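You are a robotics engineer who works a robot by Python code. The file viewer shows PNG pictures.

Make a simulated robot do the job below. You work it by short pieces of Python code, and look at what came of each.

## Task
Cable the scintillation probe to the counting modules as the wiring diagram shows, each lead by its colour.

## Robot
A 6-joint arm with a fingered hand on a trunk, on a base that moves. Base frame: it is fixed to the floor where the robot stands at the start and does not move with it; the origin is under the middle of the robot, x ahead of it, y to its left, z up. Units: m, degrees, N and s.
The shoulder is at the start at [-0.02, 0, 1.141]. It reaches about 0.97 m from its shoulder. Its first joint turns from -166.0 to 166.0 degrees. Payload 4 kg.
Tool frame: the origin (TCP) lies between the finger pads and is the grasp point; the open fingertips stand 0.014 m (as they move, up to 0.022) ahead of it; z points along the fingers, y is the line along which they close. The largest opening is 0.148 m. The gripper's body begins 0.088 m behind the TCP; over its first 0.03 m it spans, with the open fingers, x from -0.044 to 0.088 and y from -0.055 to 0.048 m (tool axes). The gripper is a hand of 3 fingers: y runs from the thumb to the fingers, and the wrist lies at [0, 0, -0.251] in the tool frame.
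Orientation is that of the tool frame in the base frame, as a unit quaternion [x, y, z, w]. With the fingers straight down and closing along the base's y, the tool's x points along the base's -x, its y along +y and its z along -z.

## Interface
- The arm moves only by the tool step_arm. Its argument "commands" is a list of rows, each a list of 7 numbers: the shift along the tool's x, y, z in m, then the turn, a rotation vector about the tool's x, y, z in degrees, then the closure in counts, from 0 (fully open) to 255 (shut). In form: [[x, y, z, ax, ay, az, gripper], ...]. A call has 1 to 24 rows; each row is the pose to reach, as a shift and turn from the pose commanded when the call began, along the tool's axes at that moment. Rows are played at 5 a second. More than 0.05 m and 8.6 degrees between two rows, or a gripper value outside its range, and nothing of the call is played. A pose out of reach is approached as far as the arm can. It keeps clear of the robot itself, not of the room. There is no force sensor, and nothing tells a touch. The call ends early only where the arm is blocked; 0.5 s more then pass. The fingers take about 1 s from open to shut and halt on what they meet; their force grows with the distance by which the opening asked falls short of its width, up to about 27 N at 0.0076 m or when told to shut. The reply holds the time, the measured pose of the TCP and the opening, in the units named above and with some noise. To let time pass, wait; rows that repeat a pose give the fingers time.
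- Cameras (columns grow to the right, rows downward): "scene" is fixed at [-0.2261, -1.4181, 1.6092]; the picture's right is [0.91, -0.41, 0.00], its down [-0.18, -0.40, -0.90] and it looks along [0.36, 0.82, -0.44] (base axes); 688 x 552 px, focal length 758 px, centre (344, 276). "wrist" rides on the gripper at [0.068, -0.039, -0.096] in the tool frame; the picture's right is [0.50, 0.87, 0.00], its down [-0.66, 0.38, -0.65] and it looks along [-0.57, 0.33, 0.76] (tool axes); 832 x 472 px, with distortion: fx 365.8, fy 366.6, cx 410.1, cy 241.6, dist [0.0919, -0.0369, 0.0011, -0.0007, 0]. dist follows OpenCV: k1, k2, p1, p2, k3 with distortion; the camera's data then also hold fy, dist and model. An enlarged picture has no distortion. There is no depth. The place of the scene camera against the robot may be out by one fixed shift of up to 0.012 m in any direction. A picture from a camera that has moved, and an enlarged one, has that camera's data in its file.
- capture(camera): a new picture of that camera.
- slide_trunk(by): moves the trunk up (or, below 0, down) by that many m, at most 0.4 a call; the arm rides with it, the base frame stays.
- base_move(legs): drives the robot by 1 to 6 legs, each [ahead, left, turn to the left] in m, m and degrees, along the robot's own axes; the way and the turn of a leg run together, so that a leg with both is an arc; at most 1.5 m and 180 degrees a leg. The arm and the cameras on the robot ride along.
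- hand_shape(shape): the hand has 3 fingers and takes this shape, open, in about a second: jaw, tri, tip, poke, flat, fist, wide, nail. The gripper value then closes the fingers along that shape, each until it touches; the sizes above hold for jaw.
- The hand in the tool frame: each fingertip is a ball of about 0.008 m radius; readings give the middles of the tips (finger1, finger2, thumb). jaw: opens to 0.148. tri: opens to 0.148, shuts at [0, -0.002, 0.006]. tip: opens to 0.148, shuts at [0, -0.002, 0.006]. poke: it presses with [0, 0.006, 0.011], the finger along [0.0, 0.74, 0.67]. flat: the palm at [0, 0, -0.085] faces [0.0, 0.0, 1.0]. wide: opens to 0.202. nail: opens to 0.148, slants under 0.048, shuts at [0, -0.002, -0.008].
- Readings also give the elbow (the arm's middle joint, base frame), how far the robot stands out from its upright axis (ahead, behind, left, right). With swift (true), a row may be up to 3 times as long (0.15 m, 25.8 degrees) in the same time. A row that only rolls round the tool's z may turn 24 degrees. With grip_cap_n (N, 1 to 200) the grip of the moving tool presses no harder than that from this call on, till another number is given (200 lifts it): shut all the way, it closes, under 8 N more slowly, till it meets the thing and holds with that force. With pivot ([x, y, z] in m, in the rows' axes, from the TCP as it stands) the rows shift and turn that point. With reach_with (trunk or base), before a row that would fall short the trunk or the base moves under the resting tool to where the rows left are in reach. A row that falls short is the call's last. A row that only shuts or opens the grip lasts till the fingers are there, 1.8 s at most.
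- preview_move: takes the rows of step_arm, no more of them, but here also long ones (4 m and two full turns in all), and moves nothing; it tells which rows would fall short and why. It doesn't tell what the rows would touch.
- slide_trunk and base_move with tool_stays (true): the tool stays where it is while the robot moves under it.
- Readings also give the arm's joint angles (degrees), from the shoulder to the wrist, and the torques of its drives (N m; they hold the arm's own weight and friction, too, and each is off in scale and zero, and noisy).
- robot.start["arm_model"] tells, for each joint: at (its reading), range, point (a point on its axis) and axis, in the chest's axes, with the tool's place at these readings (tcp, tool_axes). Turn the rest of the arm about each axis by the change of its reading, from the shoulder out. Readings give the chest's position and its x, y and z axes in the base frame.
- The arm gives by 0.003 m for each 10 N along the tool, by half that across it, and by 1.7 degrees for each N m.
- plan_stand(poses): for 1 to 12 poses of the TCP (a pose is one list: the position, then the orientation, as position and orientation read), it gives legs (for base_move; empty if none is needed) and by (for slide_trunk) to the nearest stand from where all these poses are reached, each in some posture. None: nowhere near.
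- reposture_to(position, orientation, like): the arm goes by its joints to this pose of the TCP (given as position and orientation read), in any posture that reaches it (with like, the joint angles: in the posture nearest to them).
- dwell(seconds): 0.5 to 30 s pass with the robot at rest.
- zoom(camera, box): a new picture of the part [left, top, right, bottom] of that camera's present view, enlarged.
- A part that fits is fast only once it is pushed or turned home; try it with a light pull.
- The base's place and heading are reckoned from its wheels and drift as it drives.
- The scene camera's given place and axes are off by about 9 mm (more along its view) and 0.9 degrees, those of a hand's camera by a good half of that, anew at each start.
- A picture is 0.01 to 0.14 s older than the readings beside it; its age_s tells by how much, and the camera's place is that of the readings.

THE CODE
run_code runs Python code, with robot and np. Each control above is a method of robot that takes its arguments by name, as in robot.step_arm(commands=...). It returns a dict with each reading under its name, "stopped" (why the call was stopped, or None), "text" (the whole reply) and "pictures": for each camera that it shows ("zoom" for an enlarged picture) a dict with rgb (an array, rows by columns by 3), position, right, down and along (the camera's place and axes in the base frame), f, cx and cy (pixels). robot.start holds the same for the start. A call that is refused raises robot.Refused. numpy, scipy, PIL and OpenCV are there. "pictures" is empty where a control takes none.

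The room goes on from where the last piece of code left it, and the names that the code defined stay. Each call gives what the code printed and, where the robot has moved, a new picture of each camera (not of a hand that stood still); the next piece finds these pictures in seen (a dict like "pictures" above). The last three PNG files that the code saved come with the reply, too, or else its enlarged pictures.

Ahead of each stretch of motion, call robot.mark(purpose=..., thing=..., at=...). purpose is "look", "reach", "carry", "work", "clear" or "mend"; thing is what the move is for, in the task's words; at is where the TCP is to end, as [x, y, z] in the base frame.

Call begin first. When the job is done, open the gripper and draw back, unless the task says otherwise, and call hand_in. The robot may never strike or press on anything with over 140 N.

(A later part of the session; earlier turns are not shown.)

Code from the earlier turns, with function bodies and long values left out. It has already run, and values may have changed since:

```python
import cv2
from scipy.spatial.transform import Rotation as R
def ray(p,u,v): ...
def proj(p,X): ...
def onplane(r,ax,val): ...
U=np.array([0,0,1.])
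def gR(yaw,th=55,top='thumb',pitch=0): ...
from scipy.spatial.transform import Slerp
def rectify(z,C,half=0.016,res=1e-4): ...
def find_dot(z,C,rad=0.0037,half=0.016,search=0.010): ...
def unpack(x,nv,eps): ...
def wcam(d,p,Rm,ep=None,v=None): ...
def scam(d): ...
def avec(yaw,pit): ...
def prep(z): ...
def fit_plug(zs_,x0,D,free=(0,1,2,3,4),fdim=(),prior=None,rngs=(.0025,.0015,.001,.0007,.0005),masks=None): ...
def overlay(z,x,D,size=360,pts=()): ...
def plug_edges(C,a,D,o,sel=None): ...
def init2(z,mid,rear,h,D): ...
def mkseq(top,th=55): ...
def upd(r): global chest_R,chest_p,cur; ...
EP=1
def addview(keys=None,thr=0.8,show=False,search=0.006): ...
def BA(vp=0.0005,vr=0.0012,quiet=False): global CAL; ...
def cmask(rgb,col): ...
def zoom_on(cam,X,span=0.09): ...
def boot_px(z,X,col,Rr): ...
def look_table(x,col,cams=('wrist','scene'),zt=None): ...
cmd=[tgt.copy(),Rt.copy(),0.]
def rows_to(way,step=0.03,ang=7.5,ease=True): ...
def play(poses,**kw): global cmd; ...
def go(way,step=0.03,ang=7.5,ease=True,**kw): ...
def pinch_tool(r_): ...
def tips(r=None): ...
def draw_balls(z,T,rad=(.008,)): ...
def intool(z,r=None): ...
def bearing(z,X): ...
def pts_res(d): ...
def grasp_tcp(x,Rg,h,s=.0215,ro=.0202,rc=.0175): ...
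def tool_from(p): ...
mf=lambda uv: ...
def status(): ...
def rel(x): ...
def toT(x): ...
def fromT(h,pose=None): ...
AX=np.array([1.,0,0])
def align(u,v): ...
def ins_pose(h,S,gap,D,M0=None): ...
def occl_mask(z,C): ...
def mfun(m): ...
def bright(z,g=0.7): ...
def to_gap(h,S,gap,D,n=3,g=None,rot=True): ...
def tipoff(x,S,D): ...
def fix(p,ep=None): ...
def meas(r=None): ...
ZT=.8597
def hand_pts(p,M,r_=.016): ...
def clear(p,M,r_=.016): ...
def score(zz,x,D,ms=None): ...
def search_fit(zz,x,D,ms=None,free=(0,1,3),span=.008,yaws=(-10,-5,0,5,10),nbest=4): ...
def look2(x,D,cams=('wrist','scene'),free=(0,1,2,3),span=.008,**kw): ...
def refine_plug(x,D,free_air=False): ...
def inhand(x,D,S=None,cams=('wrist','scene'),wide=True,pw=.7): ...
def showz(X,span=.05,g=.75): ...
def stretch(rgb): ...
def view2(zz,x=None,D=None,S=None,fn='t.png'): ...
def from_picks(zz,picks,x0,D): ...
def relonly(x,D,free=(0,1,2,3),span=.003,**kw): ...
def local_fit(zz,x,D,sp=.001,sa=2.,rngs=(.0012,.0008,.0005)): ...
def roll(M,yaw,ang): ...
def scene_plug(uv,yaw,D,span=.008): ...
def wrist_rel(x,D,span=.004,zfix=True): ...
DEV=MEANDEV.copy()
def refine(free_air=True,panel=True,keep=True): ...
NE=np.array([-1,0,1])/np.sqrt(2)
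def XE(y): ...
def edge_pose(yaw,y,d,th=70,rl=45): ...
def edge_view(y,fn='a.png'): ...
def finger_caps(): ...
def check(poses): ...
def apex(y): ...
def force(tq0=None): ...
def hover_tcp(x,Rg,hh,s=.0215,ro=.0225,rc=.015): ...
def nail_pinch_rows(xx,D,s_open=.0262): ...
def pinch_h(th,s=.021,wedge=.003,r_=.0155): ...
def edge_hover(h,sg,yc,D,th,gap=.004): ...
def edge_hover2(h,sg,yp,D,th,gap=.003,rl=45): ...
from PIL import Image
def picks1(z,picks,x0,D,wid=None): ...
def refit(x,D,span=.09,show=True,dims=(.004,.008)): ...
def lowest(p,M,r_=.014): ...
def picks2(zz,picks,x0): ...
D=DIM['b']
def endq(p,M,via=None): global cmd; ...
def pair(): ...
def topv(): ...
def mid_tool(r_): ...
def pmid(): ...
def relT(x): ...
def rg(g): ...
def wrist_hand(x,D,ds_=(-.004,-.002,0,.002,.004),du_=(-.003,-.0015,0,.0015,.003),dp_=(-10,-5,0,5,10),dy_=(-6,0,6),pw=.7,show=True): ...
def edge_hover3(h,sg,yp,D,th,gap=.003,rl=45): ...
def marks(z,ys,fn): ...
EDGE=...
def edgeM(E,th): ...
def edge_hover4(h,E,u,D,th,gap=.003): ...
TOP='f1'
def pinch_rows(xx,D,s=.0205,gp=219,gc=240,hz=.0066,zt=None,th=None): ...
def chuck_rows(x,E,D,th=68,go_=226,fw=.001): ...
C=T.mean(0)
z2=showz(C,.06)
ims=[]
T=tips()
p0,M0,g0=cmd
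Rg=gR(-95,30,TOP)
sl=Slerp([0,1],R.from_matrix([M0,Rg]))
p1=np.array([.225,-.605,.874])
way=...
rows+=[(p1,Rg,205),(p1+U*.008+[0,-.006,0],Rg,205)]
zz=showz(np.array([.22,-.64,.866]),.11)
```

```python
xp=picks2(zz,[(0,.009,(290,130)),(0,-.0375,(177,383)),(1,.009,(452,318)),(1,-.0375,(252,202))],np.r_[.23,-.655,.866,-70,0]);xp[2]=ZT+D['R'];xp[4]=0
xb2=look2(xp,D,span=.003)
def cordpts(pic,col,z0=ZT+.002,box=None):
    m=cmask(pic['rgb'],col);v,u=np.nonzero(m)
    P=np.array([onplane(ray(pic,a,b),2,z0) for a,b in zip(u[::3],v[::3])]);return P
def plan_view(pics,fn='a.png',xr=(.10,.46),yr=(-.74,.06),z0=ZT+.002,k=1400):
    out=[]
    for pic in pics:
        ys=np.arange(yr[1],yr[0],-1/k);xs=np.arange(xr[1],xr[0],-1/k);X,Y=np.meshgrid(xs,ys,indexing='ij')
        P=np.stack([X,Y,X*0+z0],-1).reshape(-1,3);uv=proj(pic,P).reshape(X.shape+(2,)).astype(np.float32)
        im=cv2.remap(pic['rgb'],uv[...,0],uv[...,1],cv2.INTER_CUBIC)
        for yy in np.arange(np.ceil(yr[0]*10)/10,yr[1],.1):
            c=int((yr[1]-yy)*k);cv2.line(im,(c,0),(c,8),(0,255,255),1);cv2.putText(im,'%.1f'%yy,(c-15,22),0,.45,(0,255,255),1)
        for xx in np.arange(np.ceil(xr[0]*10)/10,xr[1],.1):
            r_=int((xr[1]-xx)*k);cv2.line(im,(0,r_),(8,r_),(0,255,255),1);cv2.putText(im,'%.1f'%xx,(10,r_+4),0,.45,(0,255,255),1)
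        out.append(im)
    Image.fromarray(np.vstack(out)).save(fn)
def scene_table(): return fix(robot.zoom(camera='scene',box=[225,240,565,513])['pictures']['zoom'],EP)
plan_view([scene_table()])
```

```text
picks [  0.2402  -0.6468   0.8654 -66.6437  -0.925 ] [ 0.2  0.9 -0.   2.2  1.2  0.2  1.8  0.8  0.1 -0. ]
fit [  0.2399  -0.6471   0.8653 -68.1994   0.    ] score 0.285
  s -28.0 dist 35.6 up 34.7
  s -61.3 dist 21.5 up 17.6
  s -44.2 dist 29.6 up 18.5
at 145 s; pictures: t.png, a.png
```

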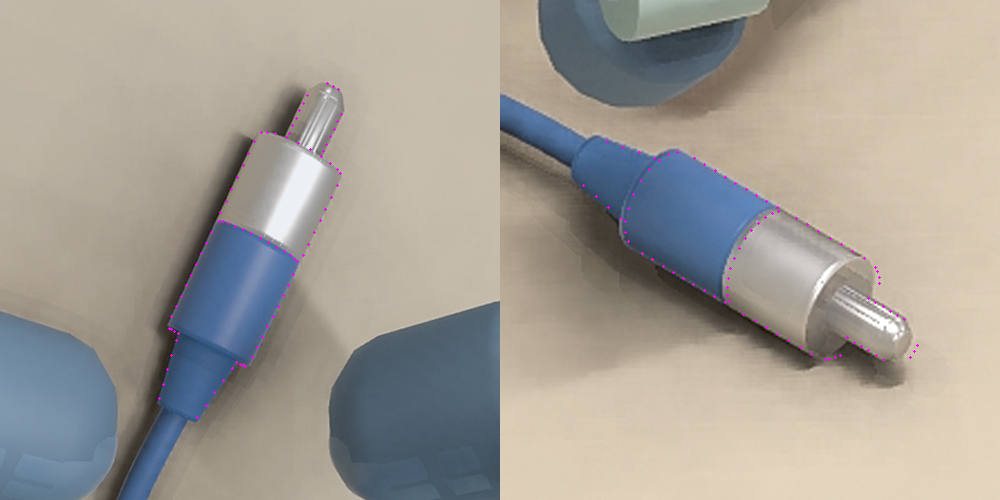

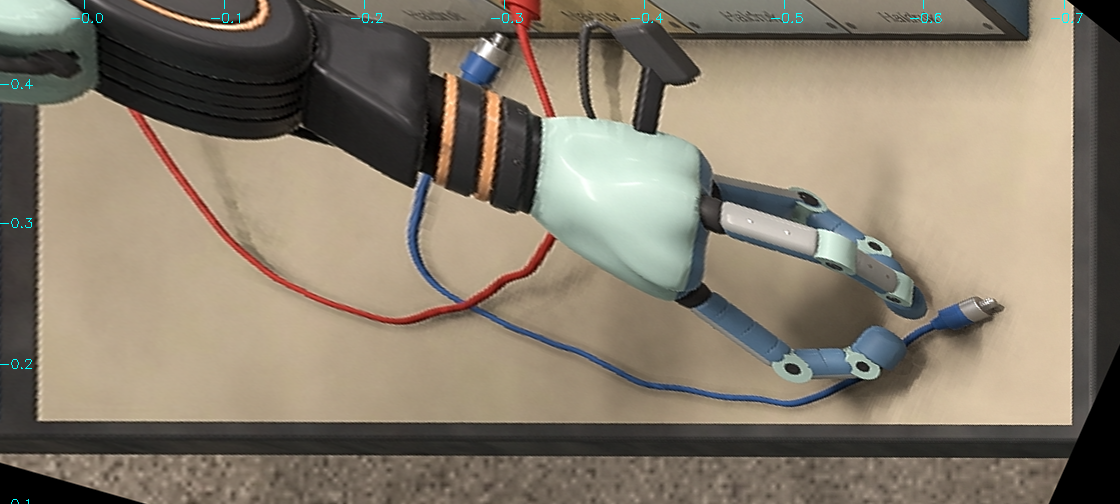

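```python
xb2[2]=ZT+D['R']
rows=pinch_rows(xb2,D,s=.0218);check(rows);print(len(rows))
robot.mark(purpose='reach',thing='blue lead plug (near end)',at=rows[-1][0].tolist())
play(rows,grip_cap_n=6)
refine(free_air=False);status()
xb4=wrist_hand(xb2,D,dy_=(-4,0,4),dp_=(-4,0,4))
RHO=33
def edgeT(E,th): return roll(gR(E['yaw'],th,TOP),E['yaw'],np.sign(E['rl'])*RHO)
def edge_geo(E,u,D,dl=.0003):
    e=avec(E['yaw'],0);n=roll(np.eye(3),E['yaw'],np.sign(E['rl'])*RHO)@U;inw=-(E['N']-U*E['N'][2]);inw/=np.linalg.norm(inw)
    return E['ap'](u)+U*(D['R']+.0003)+inw*dl,e,n,inw
def top_tool(r_): return topv()*r_+np.array([0,0,-.0087])
def hoverT(E,u,D,up=.009):
    B,e,n,inw=edge_geo(E,u,D);M=edgeT(E,30);return B+n*up-M@mid_tool(.0133)-DEV,M
def pressT(E,u,D,pre=.0018,ro=.0158,go_=226,th1=50):
    B,e,n,inw=edge_geo(E,u,D);ph,M=hoverT(E,u,D);tf=ph+DEV+M@top_tool(ro);c=D['R']+.0071
    tf=tf+n*(c-pre-(tf-B)@n);p1=tf-M@top_tool(ro)-DEV;g0=cmd[2]
    rows=[(ph+(p1-ph)*.55,M,g0),(p1,M,g0),(p1,M,go_)]
    for th in np.linspace(30,th1,4)[1:]:
        Mu=edgeT(E,th);rows.append((tf-e*.007*np.radians(th-30)-Mu@top_tool(ro)-DEV,Mu,go_))
    return rows
E=EDGE['front-'];YP=-.668
pe,Me=hoverT(E,YP,D);p0,M0,g0=cmd;sl=Slerp([0,1],R.from_matrix([M0,Me]))
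way=[(p0+U*.012+[-.004,-.004,0],sl(.05).as_matrix(),g0),((p0+pe)/2+U*.015+[0,-.008,0],sl(.5).as_matrix(),g0),(pe+U*.008+[.002,0,0],sl(.95).as_matrix(),g0),(pe,Me,g0)]
rows=rows_to(way,step=.014,ang=4.5);Q=check(rows+pressT(E,YP,D));print(len(rows),np.round(Q[:,4:]).tolist())
print([min(lowest(p,M,.015).items(),key=lambda t:t[1]) for p,M,g in rows+pressT(E,YP,D)])
```

```text
shift [ 11.9 -26.7 -19.5] yaw 26.8
end q [ 38.  44. 100. 112. -12. -24.] margin [126.  74.  47.  38.  89. 141.] min|j6| 12.0 max step 6.0
9
t 147.5 p [ 0.2373 -0.636   0.8648] err mm [0.4 1.7 2.3] deg [ 0.07 -0.3   0.09] w 0.0173 stopped None
view []
dev mm [0.4 1.7 2.3] deg [ 0.07 -0.3   0.09] w 0.0173 tq [2.92, -12.92, -0.22, -4.09, -0.18, -0.56, -0.11]
 r [13.  14.6 15.5] z [-11.6  -9.9  -9.8] world [[0.2395, -0.641, 0.8814], [0.2213, -0.6302, 0.8696], [0.2456, -0.6204, 0.8696]]
in hand [  0.2423  -0.6457   0.8649 -66.9068  -0.1257] score 0.243
   s -5.4 up 16.5 lat -0.1 | s -22.5 up 5.2 lat -13.0 | s -22.0 up 4.2 lat 13.2  theta 30.2 yaw -1.2
end q [ 44.  49. 120.  21. -49. 103.] margin [110.  69.  27.  50.  66.  45.] min|j6| 6.0 max step 38.0
11 [[114.0, -11.0, -24.0], [106.0, -9.0, -15.0], [87.0, -7.0, 6.0], [51.0, -6.0, 44.0], [16.0, -7.0, 81.0], [-2.0, -11.0, 101.0], [-10.0, -14.0, 111.0], [-15.0, -18.0, 118.0], [-18.0, -22.0, 122.0], [-19.0, -26.0, 126.0], [-18.0, -29.0, 127.0], [-18.0, -29.0, 127.0], [-17.0, -29.0, 127.0], [-17.0, -29.0, 127.0], [-1.0, -35.0, 115.0], [11.0, -42.0, 107.0], [21.0, -49.0, 103.0]]
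[('f2tip', -5), ('f2tip', -2), ('f2tip', -1), ('f2tip', 0), ('f2tip', 0), ('f2tip', 0), ('f2tip', -1), ('f2tip', -2), ('f2tip', -3), ('f2tip', -2), ('f2tip', -1), ('f2tip', -3), ('thtip', -7), ('thtip', -7), ('thtip', -8), ('thtip', -9), ('thtip', -9)]
at 148 s; pictures: scene, wrist, a.png
```

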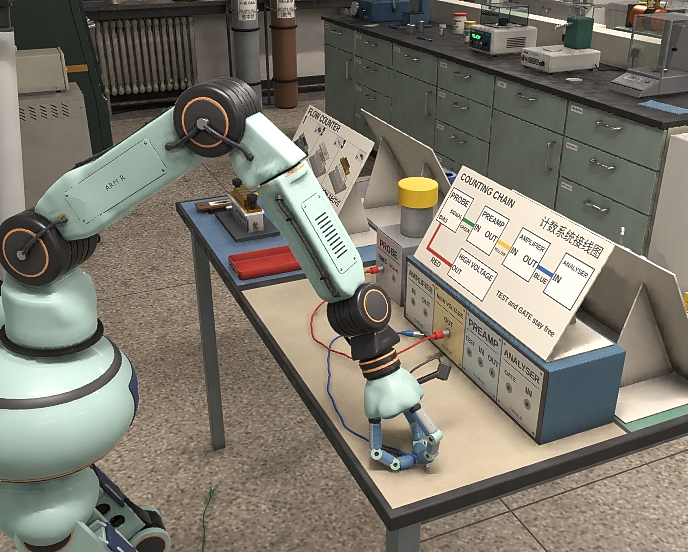

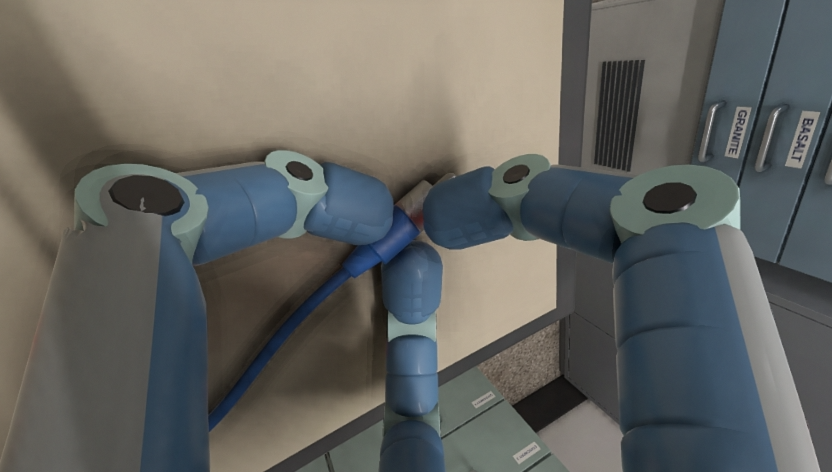

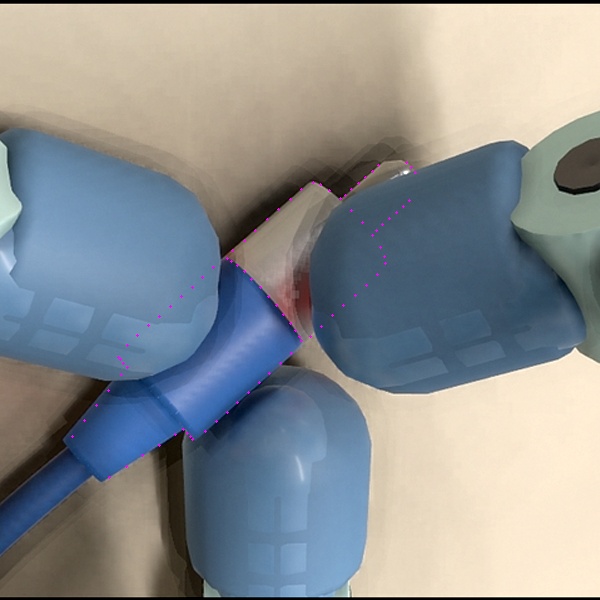

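```python
TH0=33
def hoverT(E,u,D,up=.0055,rho=None):
    B,e,n,inw=edge_geo(E,u,D);rho=RHO if rho is None else rho
    M=roll(gR(E['yaw'],TH0,TOP),E['yaw'],np.sign(E['rl'])*rho);nn=roll(np.eye(3),E['yaw'],np.sign(E['rl'])*rho)@U
    return B+U*.001+nn*(up-.001)-M@mid_tool(.0136)-DEV,M
def pressT(E,u,D,pre=.0016,ro=.0158,go_=226,th1=51):
    B,e,n,inw=edge_geo(E,u,D);ph,M=hoverT(E,u,D);ph=ph-U*.001+n*.001;tf=ph+DEV+M@top_tool(ro);c=D['R']+.0071
    tf=tf+n*(c-pre-(tf-B)@n);p1=tf-M@top_tool(ro)-DEV;g0=cmd[2]
    rows=[(ph+(p1-ph)*.4,M,g0),(ph+(p1-ph)*.85,M,g0),(p1,M,go_)]
    for th in np.linspace(TH0,th1,4)[1:]:
        Mu=edgeT(E,th);rows.append((tf-e*.007*np.radians(th-TH0)-Mu@top_tool(ro)-DEV,Mu,go_))
    return rows
def slide_rows(E,u,D,nroll=8,step=.016,ang=5,via=()):
    p0,M0,g0=cmd;pa,Ma=hoverT(E,u,D,rho=0);p1=p0.copy();p1[2]=pa[2]+(M0@mid_tool(.0136))[2]*-1+(Ma@mid_tool(.0136))[2]
    rows=[(p1,M0,g0)];import copy
    global_cmd=list(cmd);cmd[0]=p1
    rows+=rows_to([(np.r_[v[:2],pa[2]],gR(v[2],TH0,TOP),g0) for v in via]+[(pa,Ma,g0)],step=step,ang=ang);cmd[0]=global_cmd[0]
    for rho in np.linspace(0,RHO,nroll+1)[1:]:
        ph,M=hoverT(E,u,D,rho=rho);rows.append((ph,M,g0))
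    return rows
rows=slide_rows(E,YP,D);Q=check(rows+pressT(E,YP,D));print(len(rows),np.round(Q[:,4:]).tolist());print(np.round([r_[0] for r_ in rows],4))
```

```text
end q [ 43.  49. 120.  22. -50. 102.] margin [112.  69.  27.  49.  65.  51.] min|j6| 12.0 max step 24.0
16 [[115.0, -12.0, -26.0], [111.0, -13.0, -21.0], [109.0, -14.0, -16.0], [107.0, -16.0, -12.0], [105.0, -17.0, -8.0], [105.0, -18.0, -5.0], [104.0, -19.0, -2.0], [104.0, -20.0, -1.0], [92.0, -17.0, 13.0], [75.0, -14.0, 31.0], [52.0, -13.0, 55.0], [30.0, -15.0, 78.0], [14.0, -18.0, 95.0], [3.0, -22.0, 107.0], [-5.0, -27.0, 115.0], [-10.0, -32.0, 121.0], [-10.0, -32.0, 121.0], [-10.0, -32.0, 121.0], [-10.0, -32.0, 121.0], [3.0, -38.0, 112.0], [13.0, -44.0, 106.0], [22.0, -50.0, 102.0]]
[[ 0.2369 -0.6377  0.8674]
 [ 0.2252 -0.6431  0.8675]
 [ 0.2127 -0.6489  0.8676]
 [ 0.1991 -0.6552  0.8677]
 [ 0.1851 -0.6617  0.8677]
 [ 0.1715 -0.668   0.8678]
 [ 0.159  -0.6738  0.8679]
 [ 0.1473 -0.6792  0.868 ]
 [ 0.1472 -0.6792  0.868 ]
 [ 0.1472 -0.6792  0.868 ]
 [ 0.1471 -0.6792  0.8679]
 [ 0.147  -0.6792  0.8679]
 [ 0.1469 -0.6792  0.8679]
 [ 0.1469 -0.6792  0.8679]
 [ 0.1468 -0.6792  0.8678]
 [ 0.1467 -0.6792  0.8678]]
at 148 s; pictures: none, as the robot has not moved
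```

```python
hoverT.__defaults__=(.0049,None)
rows=slide_rows(E,YP,D)
robot.mark(purpose='carry',thing='blue lead plug to the table edge for a three-finger grip',at=rows[-1][0].tolist())
hh=toT(xb4)
play(rows,grip_cap_n=6)
refine();status()
x=wrist_hand(fromT(hh),D,dy_=(-4,0,4));zz=showz(x[:3]-avec(*x[3:])*.012,.06);view2(zz,x,D)
B,e,n,inw=edge_geo(E,YP,D);mid,lat=pmid();a=avec(*x[3:]);Bx=x[:3]+a*((mid-x[:3])@a);print('plug - target mm',np.round((Bx-B)*1e3,1),'pair up',(mid-B)@n*1e3,'pair lat',(mid-B)@np.cross(n,e)*1e3)
edge_view(YP,'b.png')
```

```text
t 151.2 p [ 0.146  -0.6788  0.8682] err mm [-1.1  0.5  0.9] deg [ 0.34 -0.01 -0.09] w 0.0124 stopped None
view []
dev mm [-1.3  0.8  0.1] deg [ 0.34 -0.01 -0.09] w 0.0124 tq [2.91, -14.85, 0.03, -3.92, -0.1, -0.99, -0.03]
 r [10.2 13.5 14.4] z [-10.6  -7.9  -7.8] world [[0.1373, -0.6812, 0.8791], [0.1344, -0.6684, 0.8635], [0.1548, -0.6678, 0.876]]
in hand [  0.147   -0.6905   0.8672 -89.263   -1.1871] score 0.216
   s -9.6 up 15.0 lat -1.5 | s -22.2 up 3.4 lat -12.6 | s -22.7 up 2.5 lat 11.3  theta 34.3 yaw -0.4
plug - target mm [ 0.7 -0.   1.9] pair up 4.147069880731699 pair lat 0.9461754047891063
at 151 s; pictures: scene, wrist, a.png, t.png, b.png
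```

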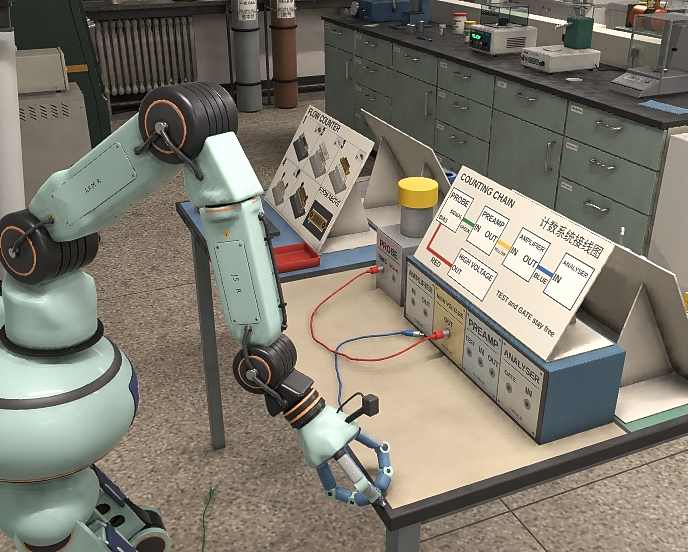

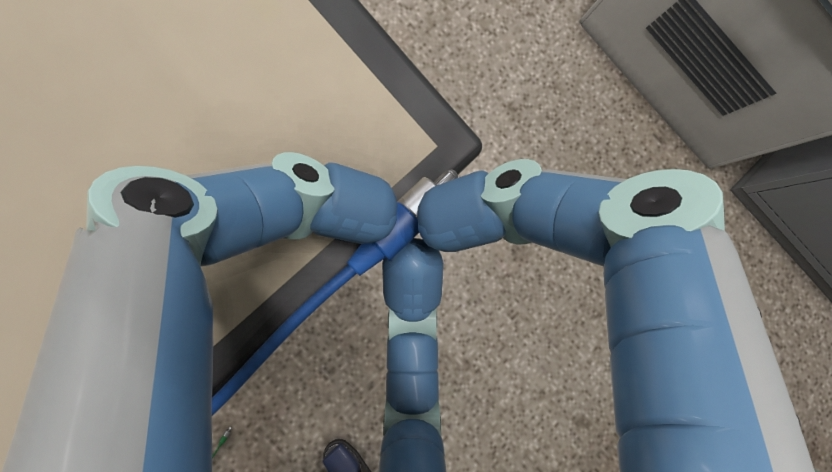

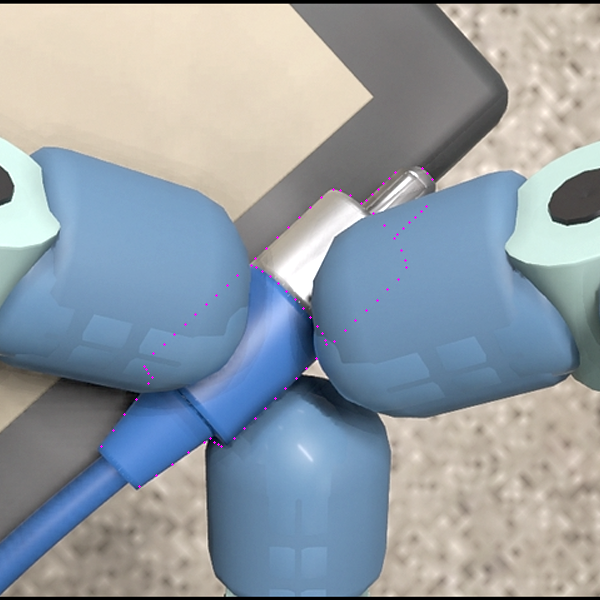

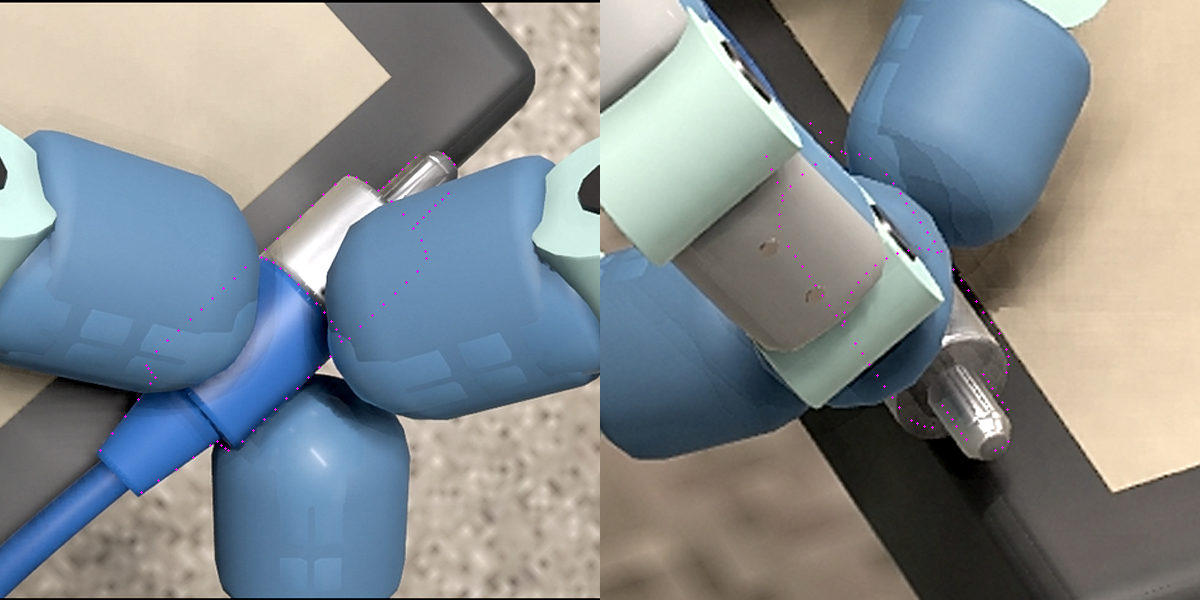

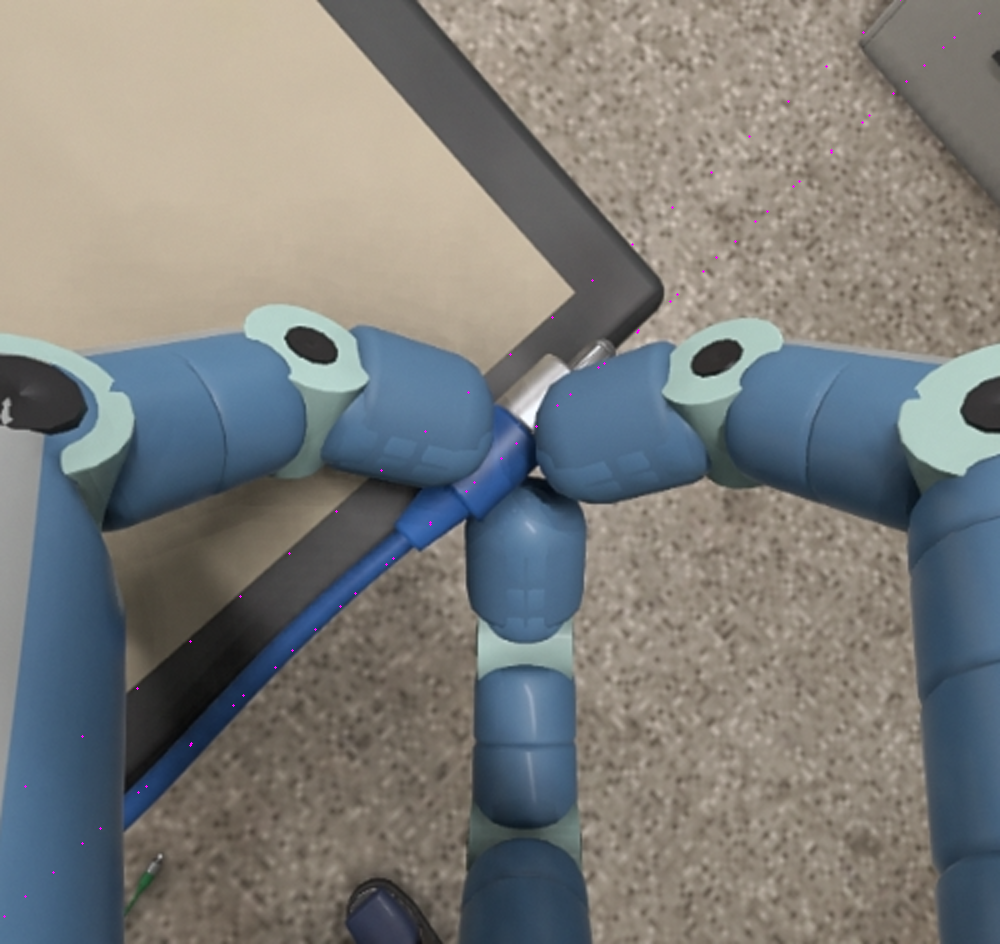

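```python
rows=pressT(E,YP,D,pre=.0011,th1=54)
rows=[(p+inw*.0004,M,g) for p,M,g in rows];rows.append((rows[-1][0],rows[-1][1],255));check(rows)
robot.mark(purpose='reach',thing='blue lead plug (three-finger grip at the table edge)',at=rows[-1][0].tolist())
play(rows,grip_cap_n=8)
refine(free_air=False);status()
xg=np.r_[B+e*.022,-90,0];zz=showz(xg[:3]-e*.012,.06);view2(zz,xg,D)
```

```text
end q [ 42.  50. 119.  26. -54. 101.] margin [112.  68.  27. 138.  61.  51.] min|j6| 32.0 max step 15.0
t 154.1 p [ 0.1485 -0.6829  0.8615] err mm [-2.4 -0.   0.5] deg [ 0.07  0.07 -0.08] w 0.0143 stopped None
view []
dev mm [-2.4 -0.   0.5] deg [ 0.07  0.07 -0.08] w 0.0143 tq [0.43, -13.67, -0.15, -3.37, -0.54, -0.46, -0.07]
 r [13.9 12.1 14.6] z [-9.6 -9.4 -9.5] world [[0.1394, -0.6833, 0.8758], [0.1383, -0.6725, 0.8569], [0.1593, -0.6712, 0.8685]]
at 154 s; pictures: scene, wrist, t.png
```

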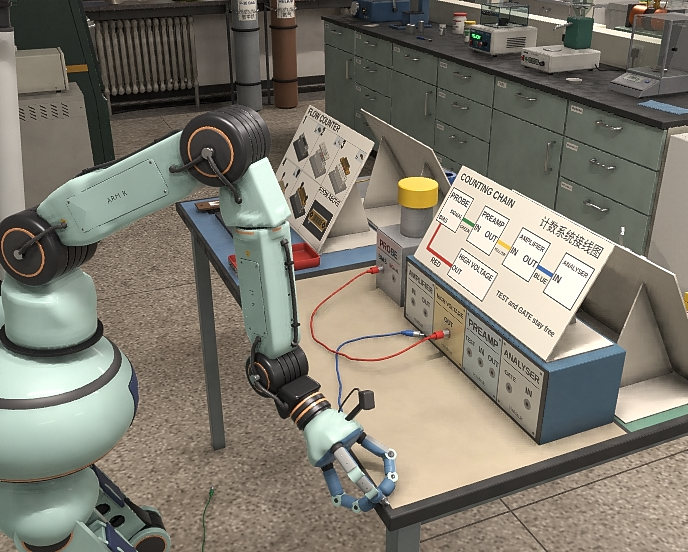

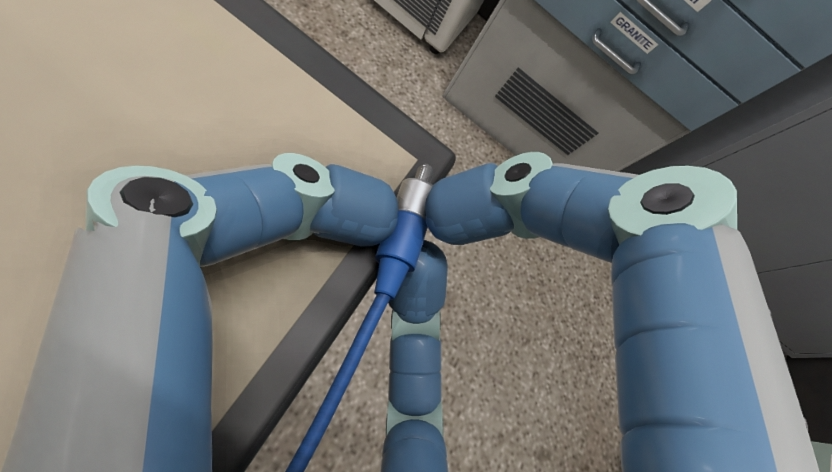

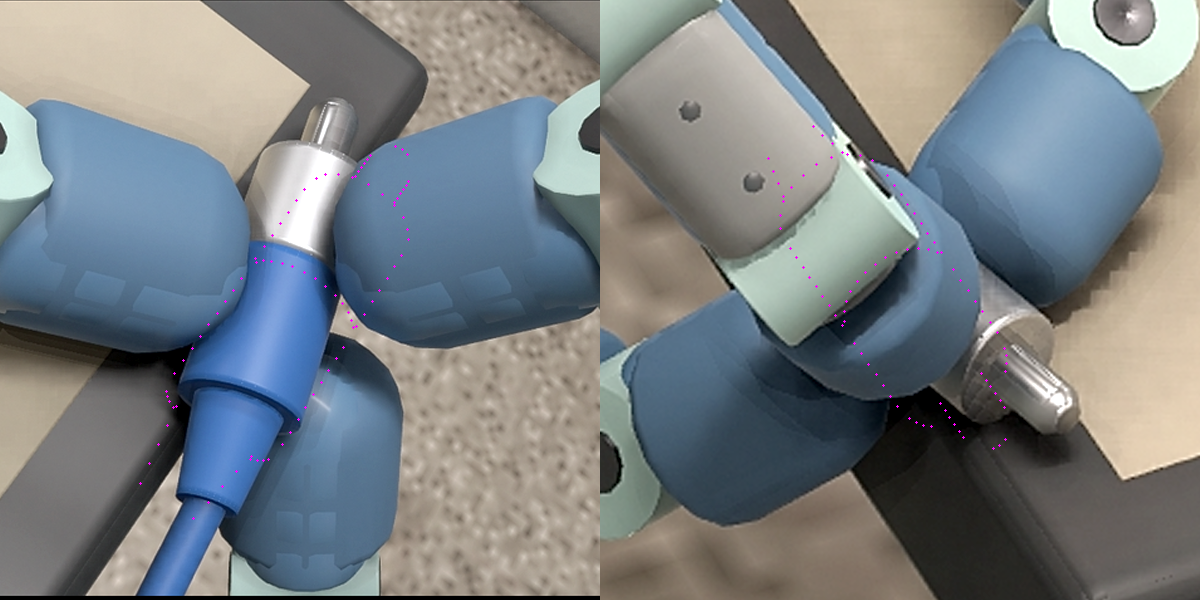

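```python
xp=picks2(zz,[(0,.008,(335,106)),(0,-.0275,(241,405)),(0,-.0375,(207,497)),(1,.009,(466,415)),(1,0,(408,367))],xg)
x=local_fit(zz,xp,D);view2(zz,x,D);relT(x);print(toT(x))
def ang3(x):
    a=avec(*x[3:]);T=tips();W=[(t-x[:3])-a*((t-x[:3])@a) for t in T];W=[w/np.linalg.norm(w) for w in W]
    print('  angles f1-f2 %.0f f2-th %.0f th-f1 %.0f'%tuple(np.degrees(np.arctan2(np.cross(W[i],W[j])@a,W[i]@W[j]))%360 for i,j in((0,1),(1,2),(2,0))))
ang3(x)
```

```text
picks [  0.1519  -0.6912   0.8664 -76.4777  -3.075 ] [ 1.7  1.8 -0.2 -0.5  0.   1.4  1.6  0.9  1.4 -1.3  0.3 -0.1]
local [  0.152   -0.6911   0.865  -75.6531  -2.6134] 0.139 0.198
  s -11.1 dist 14.6 up 10.3
  s -21.0 dist 12.5 up -9.1
  s -17.5 dist 12.3 up 2.7
   s -11.1 up 14.5 lat -1.4 | s -21.0 up -1.5 lat -12.5 | s -17.5 up -5.5 lat 11.0  theta 64.2 yaw -10.8
[ 0.0072 -0.0015  0.006   0.4636  0.0511  0.8846]
  angles f1-f2 91 f2-th 146 th-f1 122
at 154 s; pictures: t.png
```

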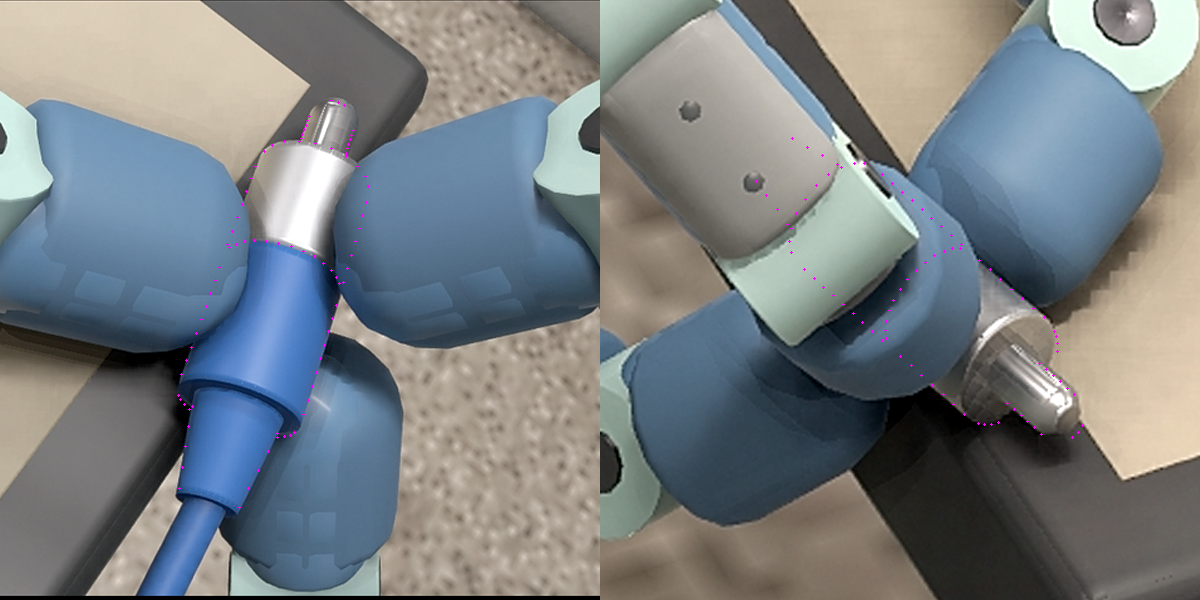

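```python
S=CAL['F']['an_in'];h=toT(x)
a_=h[3:]*.7+np.array([0,0,.3]);a_/=np.linalg.norm(a_);Bc=h[:3]-h[3:]*.017;h1=np.r_[Bc+a_*.017,a_]
pi_,Mi=ins_pose(h1,S,.013,D,gR(0,70,'f1'));pi_=pi_-DEV;print(pi_,Mi[:,2])
p0,M0,_=cmd;sl=Slerp([0,1],R.from_matrix([M0,Mi]))
lift=[(p0+NE*.003+U*.001,M0,255),(p0+NE*.007+U*.007,M0,255)]
robot.mark(purpose='carry',thing='blue lead plug to ANALYSER IN',at=pi_.tolist())
sv=list(cmd);cmd[0]=lift[-1][0]
way=[(p0+[.005,0,.034],sl(.04).as_matrix(),255),(np.array([.25,-.665,.925]),sl(.35).as_matrix(),255),(np.array([.35,-.642,.925]),sl(.87).as_matrix(),255),(pi_+[-.015,0,.001],Mi,255),(pi_,Mi,255)]
rows=rows_to(way,step=.024,ang=6.5);cmd[0]=sv[0];check(lift+rows);print(len(rows),[min(lowest(p,M,.013).values()) for p,M,g in rows],[clear(p,M,.013) for p,M,g in rows if clear(p,M,.013)])
play(lift,grip_cap_n=8);status()
play(rows,grip_cap_n=16)
refine();status();tq0=np.array(cur['joint torques'])
x=fromT(h1);zz=showz(x[:3],.065);view2(zz,x,D,S)
```

```text
[ 0.4019 -0.6385  0.9134] [ 0.9423 -0.1272 -0.3096]
end q [ 45.  59.  86. -49. -53.  87.] margin [117.  59.  25. 115.  56.  71.] min|j6| 53.0 max step 6.0
16 [5, 13, 16, 22, 26, 28, 28, 28, 29, 30, 31, 33, 35, 33, 28, 27] [{'f1tip': 9, 'f1k1': 19, 'f2tip': 17, 'thtip': 14}]
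t 155.0 p [ 0.1452 -0.6819  0.8729] err mm [-0.8  1.1 -0. ] deg [0.27 0.01 0.11] w 0.0131 stopped None
dev mm [-0.8  1.1 -0. ] deg [0.27 0.01 0.11] w 0.0131 tq [2.31, -14.36, -0.02, -3.54, -0.02, -1.07, -0.09]
 r [10.5 12.1 14.6] z [-10.8  -9.4  -9.5] world [[0.1363, -0.6793, 0.8848], [0.135, -0.6714, 0.8683], [0.156, -0.6702, 0.88]]
t 158.9 p [ 0.4021 -0.6381  0.9129] err mm [ 0.2  0.4 -0.4] deg [ 0.14  0.03 -0.06] w 0.0089 stopped None
view ['an_in', 's_an_tr']
corr mm [-1.04  0.33  0.46] deg [-0.02  0.01  0.  ] rms 0.035 dev [-0.9  0.7  0. ]
dev mm [-0.9  0.7  0. ] deg [ 0.12  0.04 -0.06] w 0.0089 tq [2.31, -17.91, 0.04, -6.05, 0.28, -1.18, -0.1]
 r [ 8.7 11.9 12.1] z [-9.2 -9.  -8.1] world [[0.395, -0.6371, 0.9245], [0.3898, -0.6475, 0.9123], [0.3928, -0.6264, 0.9097]]
at 159 s; pictures: scene, wrist, t.png
```

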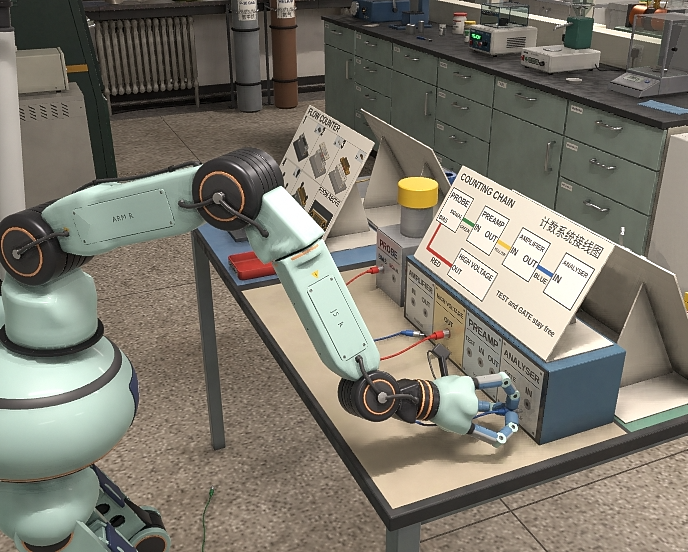

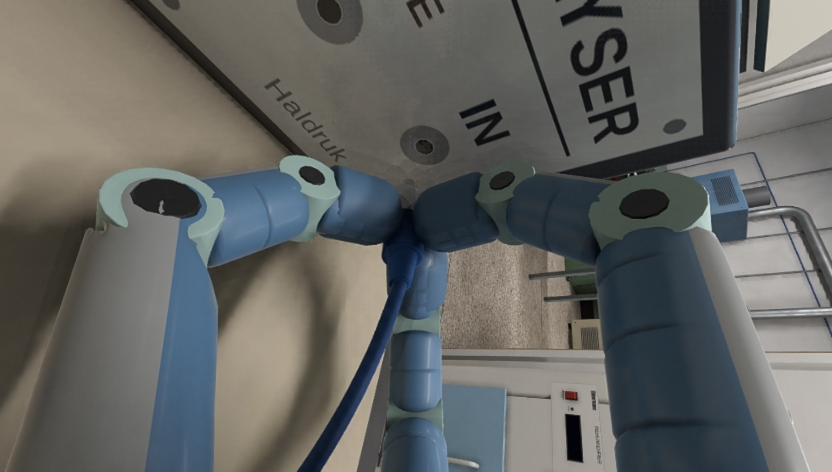

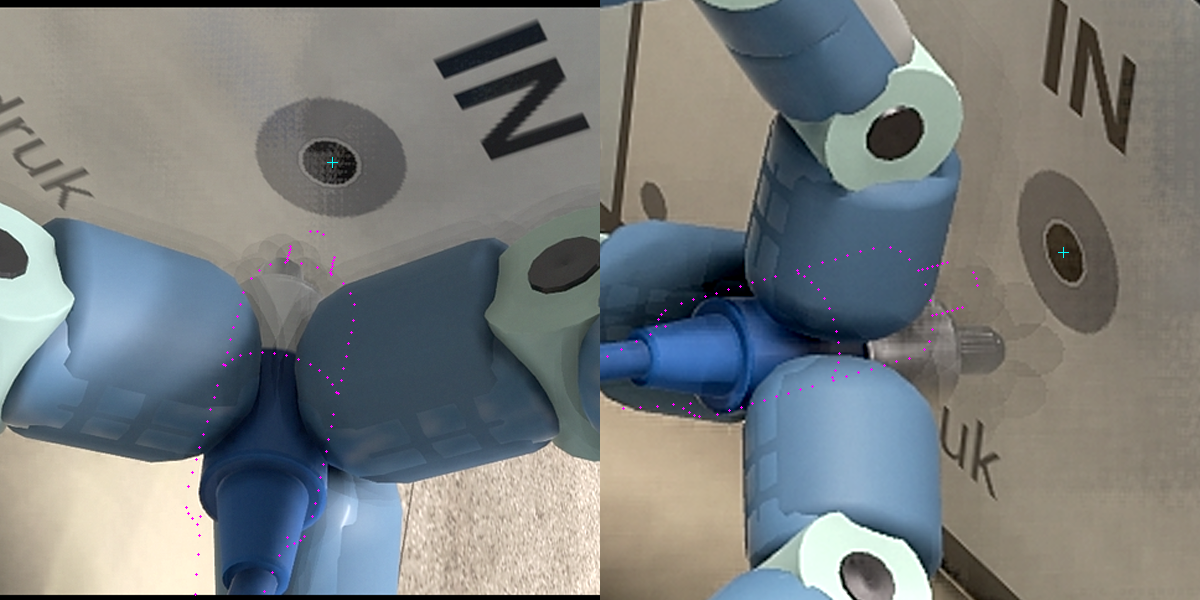

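```python
xp=picks2(zz,[(0,.008,(288,262)),(0,-.0275,(262,497)),(0,-.0375,(254,580)),(1,.009,(402,347)),(1,0,(340,349)),(1,-.0275,(118,356)),(1,-.0375,(42,358))],x)
x=local_fit(zz,xp,D);view2(zz,x,D,S);relT(x);ang3(x);tipoff(x,S,D);h=toT(x);print(h)
```

```text
picks [  0.412   -0.6381   0.9096  -4.2786 -11.2794] [-0.2  1.8  0.6 -1.3  0.3 -1.2  0.6 -0.8 -2.  -0.4  0.7  0.5 -0.3  1.1 -0.1 -0.3]
local [  0.4109  -0.638    0.9094  -5.0745 -12.273 ] 0.132 0.153
  s -18.8 dist 11.4 up 11.1
  s -20.4 dist 11.4 up -1.5
  s -18.7 dist 10.7 up -3.7
   s -18.8 up 11.4 lat -0.2 | s -20.4 up -1.3 lat -11.3 | s -18.7 up -4.0 lat 10.0  theta 84.2 yaw -2.6
  angles f1-f2 96 f2-th 152 th-f1 113
tip - socket mm [-11.09  -4.15  -6.9 ] yaw,pitch [ -5.1 -12.3]
[-0.0001 -0.0013  0.0106  0.11    0.0111  0.9939]
at 159 s; pictures: t.png
```

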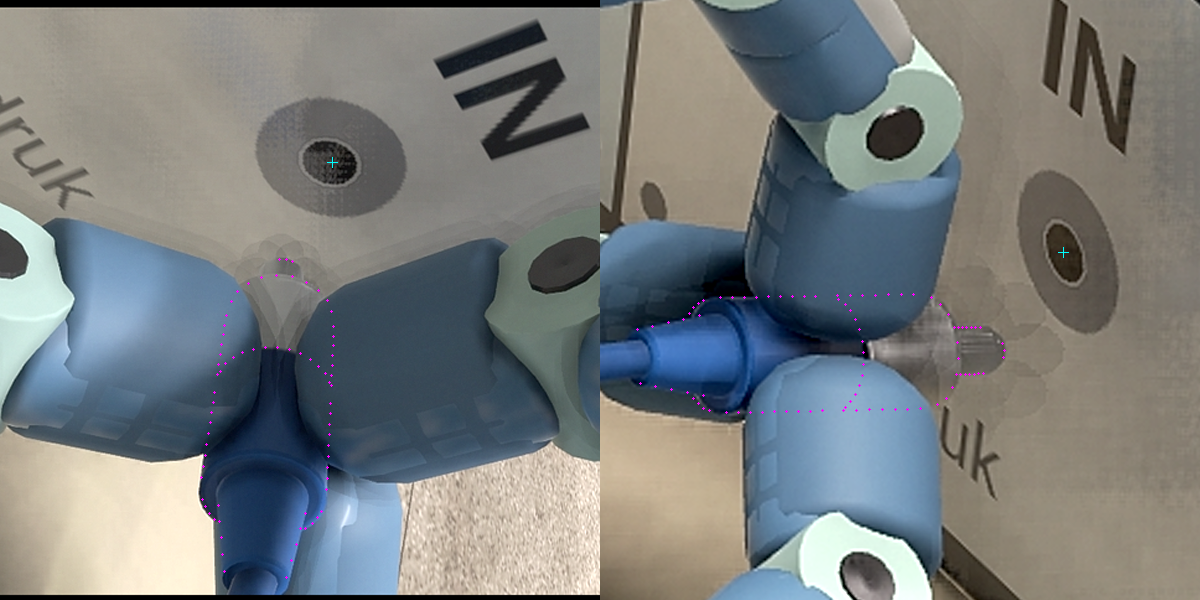

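```python
rows=to_gap(h,S,.0025,D,n=5);check(rows);print([min(lowest(p,M,.012).items(),key=lambda t:t[1]) for p,M,g in rows],clear(*rows[-1][:2],.012))
robot.mark(purpose='carry',thing='blue lead plug to ANALYSER IN',at=rows[-1][0].tolist())
play(rows)
refine();status();tq0=np.array(cur['joint torques'])
x=fromT(h);zz=showz(x[:3]-AX*.008,.06);x=local_fit(zz,x,D);view2(zz,x,D,S);tipoff(x,S,D);relT(x);ang3(x)
```

```text
end q [ 46.  67.  80. -49. -68.  86.] margin [117.  51.  62. 115.  47.  86.] min|j6| 59.0 max step 6.0
[('f2k2', 24), ('f2k2', 22), ('f2k2', 20), ('f2k2', 20), ('f2k2', 20)] {'f1tip': 4, 'f1k1': 18, 'f2tip': 6, 'f2k1': 23, 'thtip': 5, 'thk1': 21}
t 160.1 p [ 0.4086 -0.6347  0.917 ] err mm [-1.   1.3  0.8] deg [-0.27  0.13  0.07] w 0.009 stopped None
view ['gate', 's_an_bl', 's_an_br', 's_an_tr']
corr mm [ 0.1  -0.66 -1.11] deg [ 0.12 -0.02 -0.02] rms 0.028 dev [-0.9  0.8 -0.4]
dev mm [-0.9  0.8 -0.4] deg [-0.15  0.11  0.05] w 0.009 tq [2.79, -18.43, -0.04, -6.01, 0.34, -1.25, -0.1]
 r [ 9.5 11.9 12.1] z [-9.8 -9.  -8.1] world [[0.4, -0.6349, 0.9262], [0.3989, -0.6459, 0.9124], [0.4005, -0.6246, 0.9102]]
local [ 0.419  -0.6342  0.914   0.7478 -0.2337] 0.17 0.175
  s -19.1 dist 12.1 up 12.1
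  s -20.3 dist 11.6 up -1.7
  s -18.4 dist 10.6 up -3.8
tip - socket mm [-2.77  0.58 -0.46] yaw,pitch [ 0.7 -0.2]
   s -19.1 up 12.1 lat -0.2 | s -20.3 up -1.4 lat -11.5 | s -18.4 up -4.1 lat 9.7  theta 84.4 yaw -3.3
  angles f1-f2 96 f2-th 150 th-f1 113
at 160 s; pictures: scene, wrist, t.png
```

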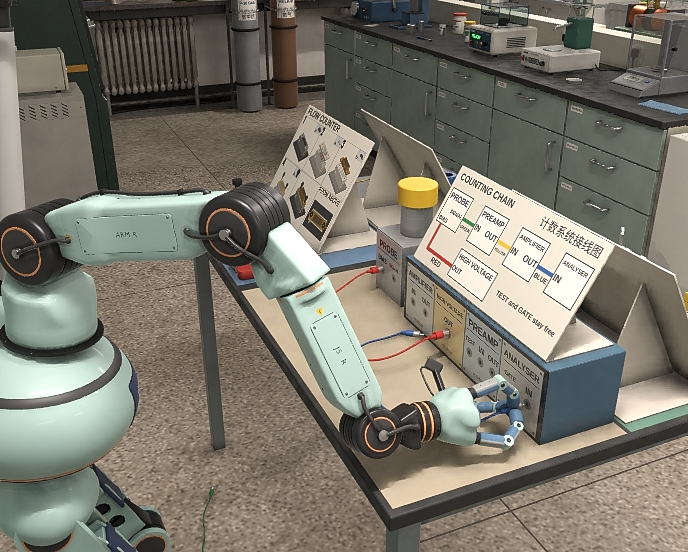

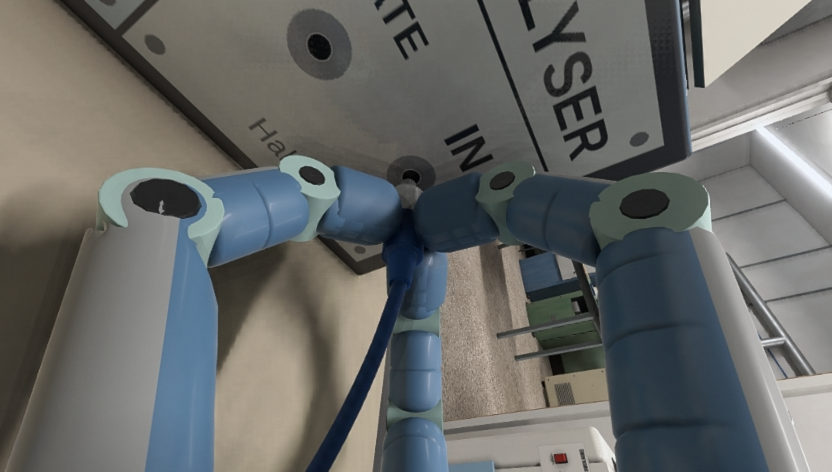

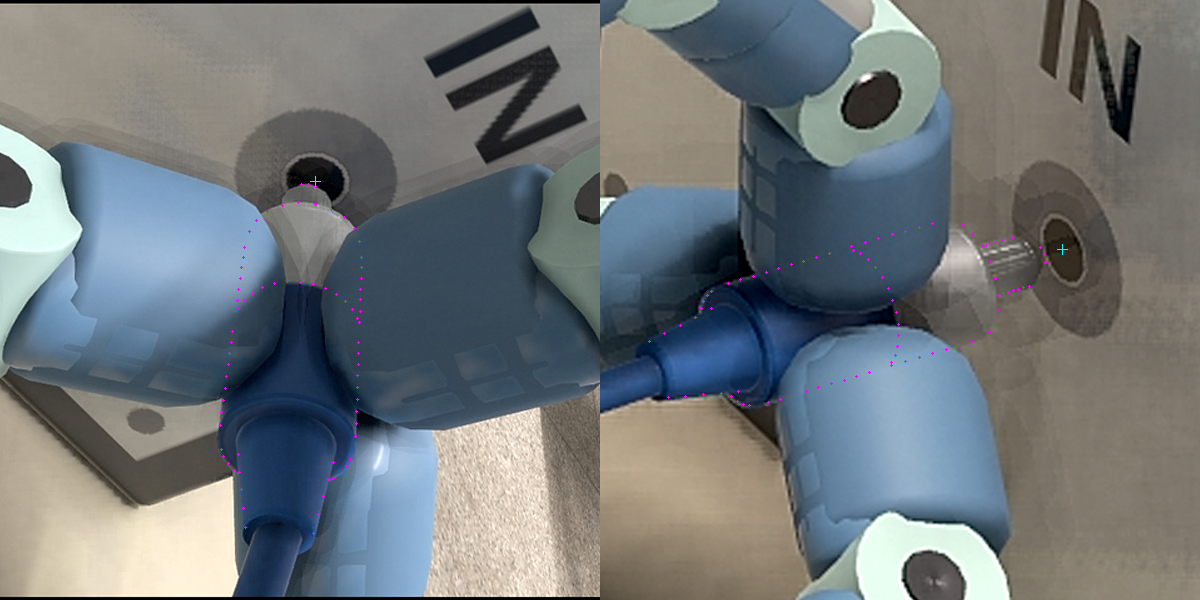

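```python
h=toT(x);p0,M0,g0=cmd;c=np.array([0,-.0005,.0005])
robot.mark(purpose='work',thing='blue lead plug into ANALYSER IN',at=(p0+c+AX*.012).tolist())
play([(p0+c+AX*d,M0,g0) for d in(.001,.003,.005,.007,.009)],grip_cap_n=18)
refine(free_air=False);status();force(tq0)
x=fromT(h);zz=showz(x[:3]-AX*.008,.06);x=local_fit(zz,x,D,sp=.002);view2(zz,x,D,S);tipoff(x,S,D);relT(x);ang3(x)
```

```text
t 161.5 p [ 0.4155 -0.6365  0.9169] err mm [-3.2  0.1  0.3] deg [-0.1  -0.03 -0.  ] w 0.0091 stopped None
view ['gate', 's_an_bl', 's_an_br', 's_an_tr']
corr mm [-0.6   0.38 -0.29] deg [-0.02  0.03  0.01] rms 0.027 dev [-3.8  0.5 -0.1]
dev mm [-3.8  0.5 -0.1] deg [-0.12  0.    0.01] w 0.0091 tq [0.31, -19.44, -0.03, -7.28, 0.46, -1.29, -0.11]
 r [ 9.5 12.  13. ] z [ -9.8 -10.2  -8.1] world [[0.4061, -0.6357, 0.927], [0.4038, -0.647, 0.9136], [0.4066, -0.6247, 0.9105]]
force on world N [ 6.3 -0.5 -0.4]
local [ 0.4248 -0.635   0.9146  0.8495 -0.8515] 0.176 0.196
  s -18.9 dist 12.1 up 12.1
  s -21.1 dist 11.7 up -1.3
  s -18.0 dist 11.5 up -4.4
tip - socket mm [ 3.02 -0.19  0.09] yaw,pitch [ 0.8 -0.9]
   s -18.9 up 12.1 lat -0.1 | s -21.1 up -1.0 lat -11.7 | s -18.0 up -4.7 lat 10.4  theta 85.1 yaw -3.4
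  angles f1-f2 94 f2-th 151 th-f1 115
at 162 s; pictures: scene, wrist, t.png
```

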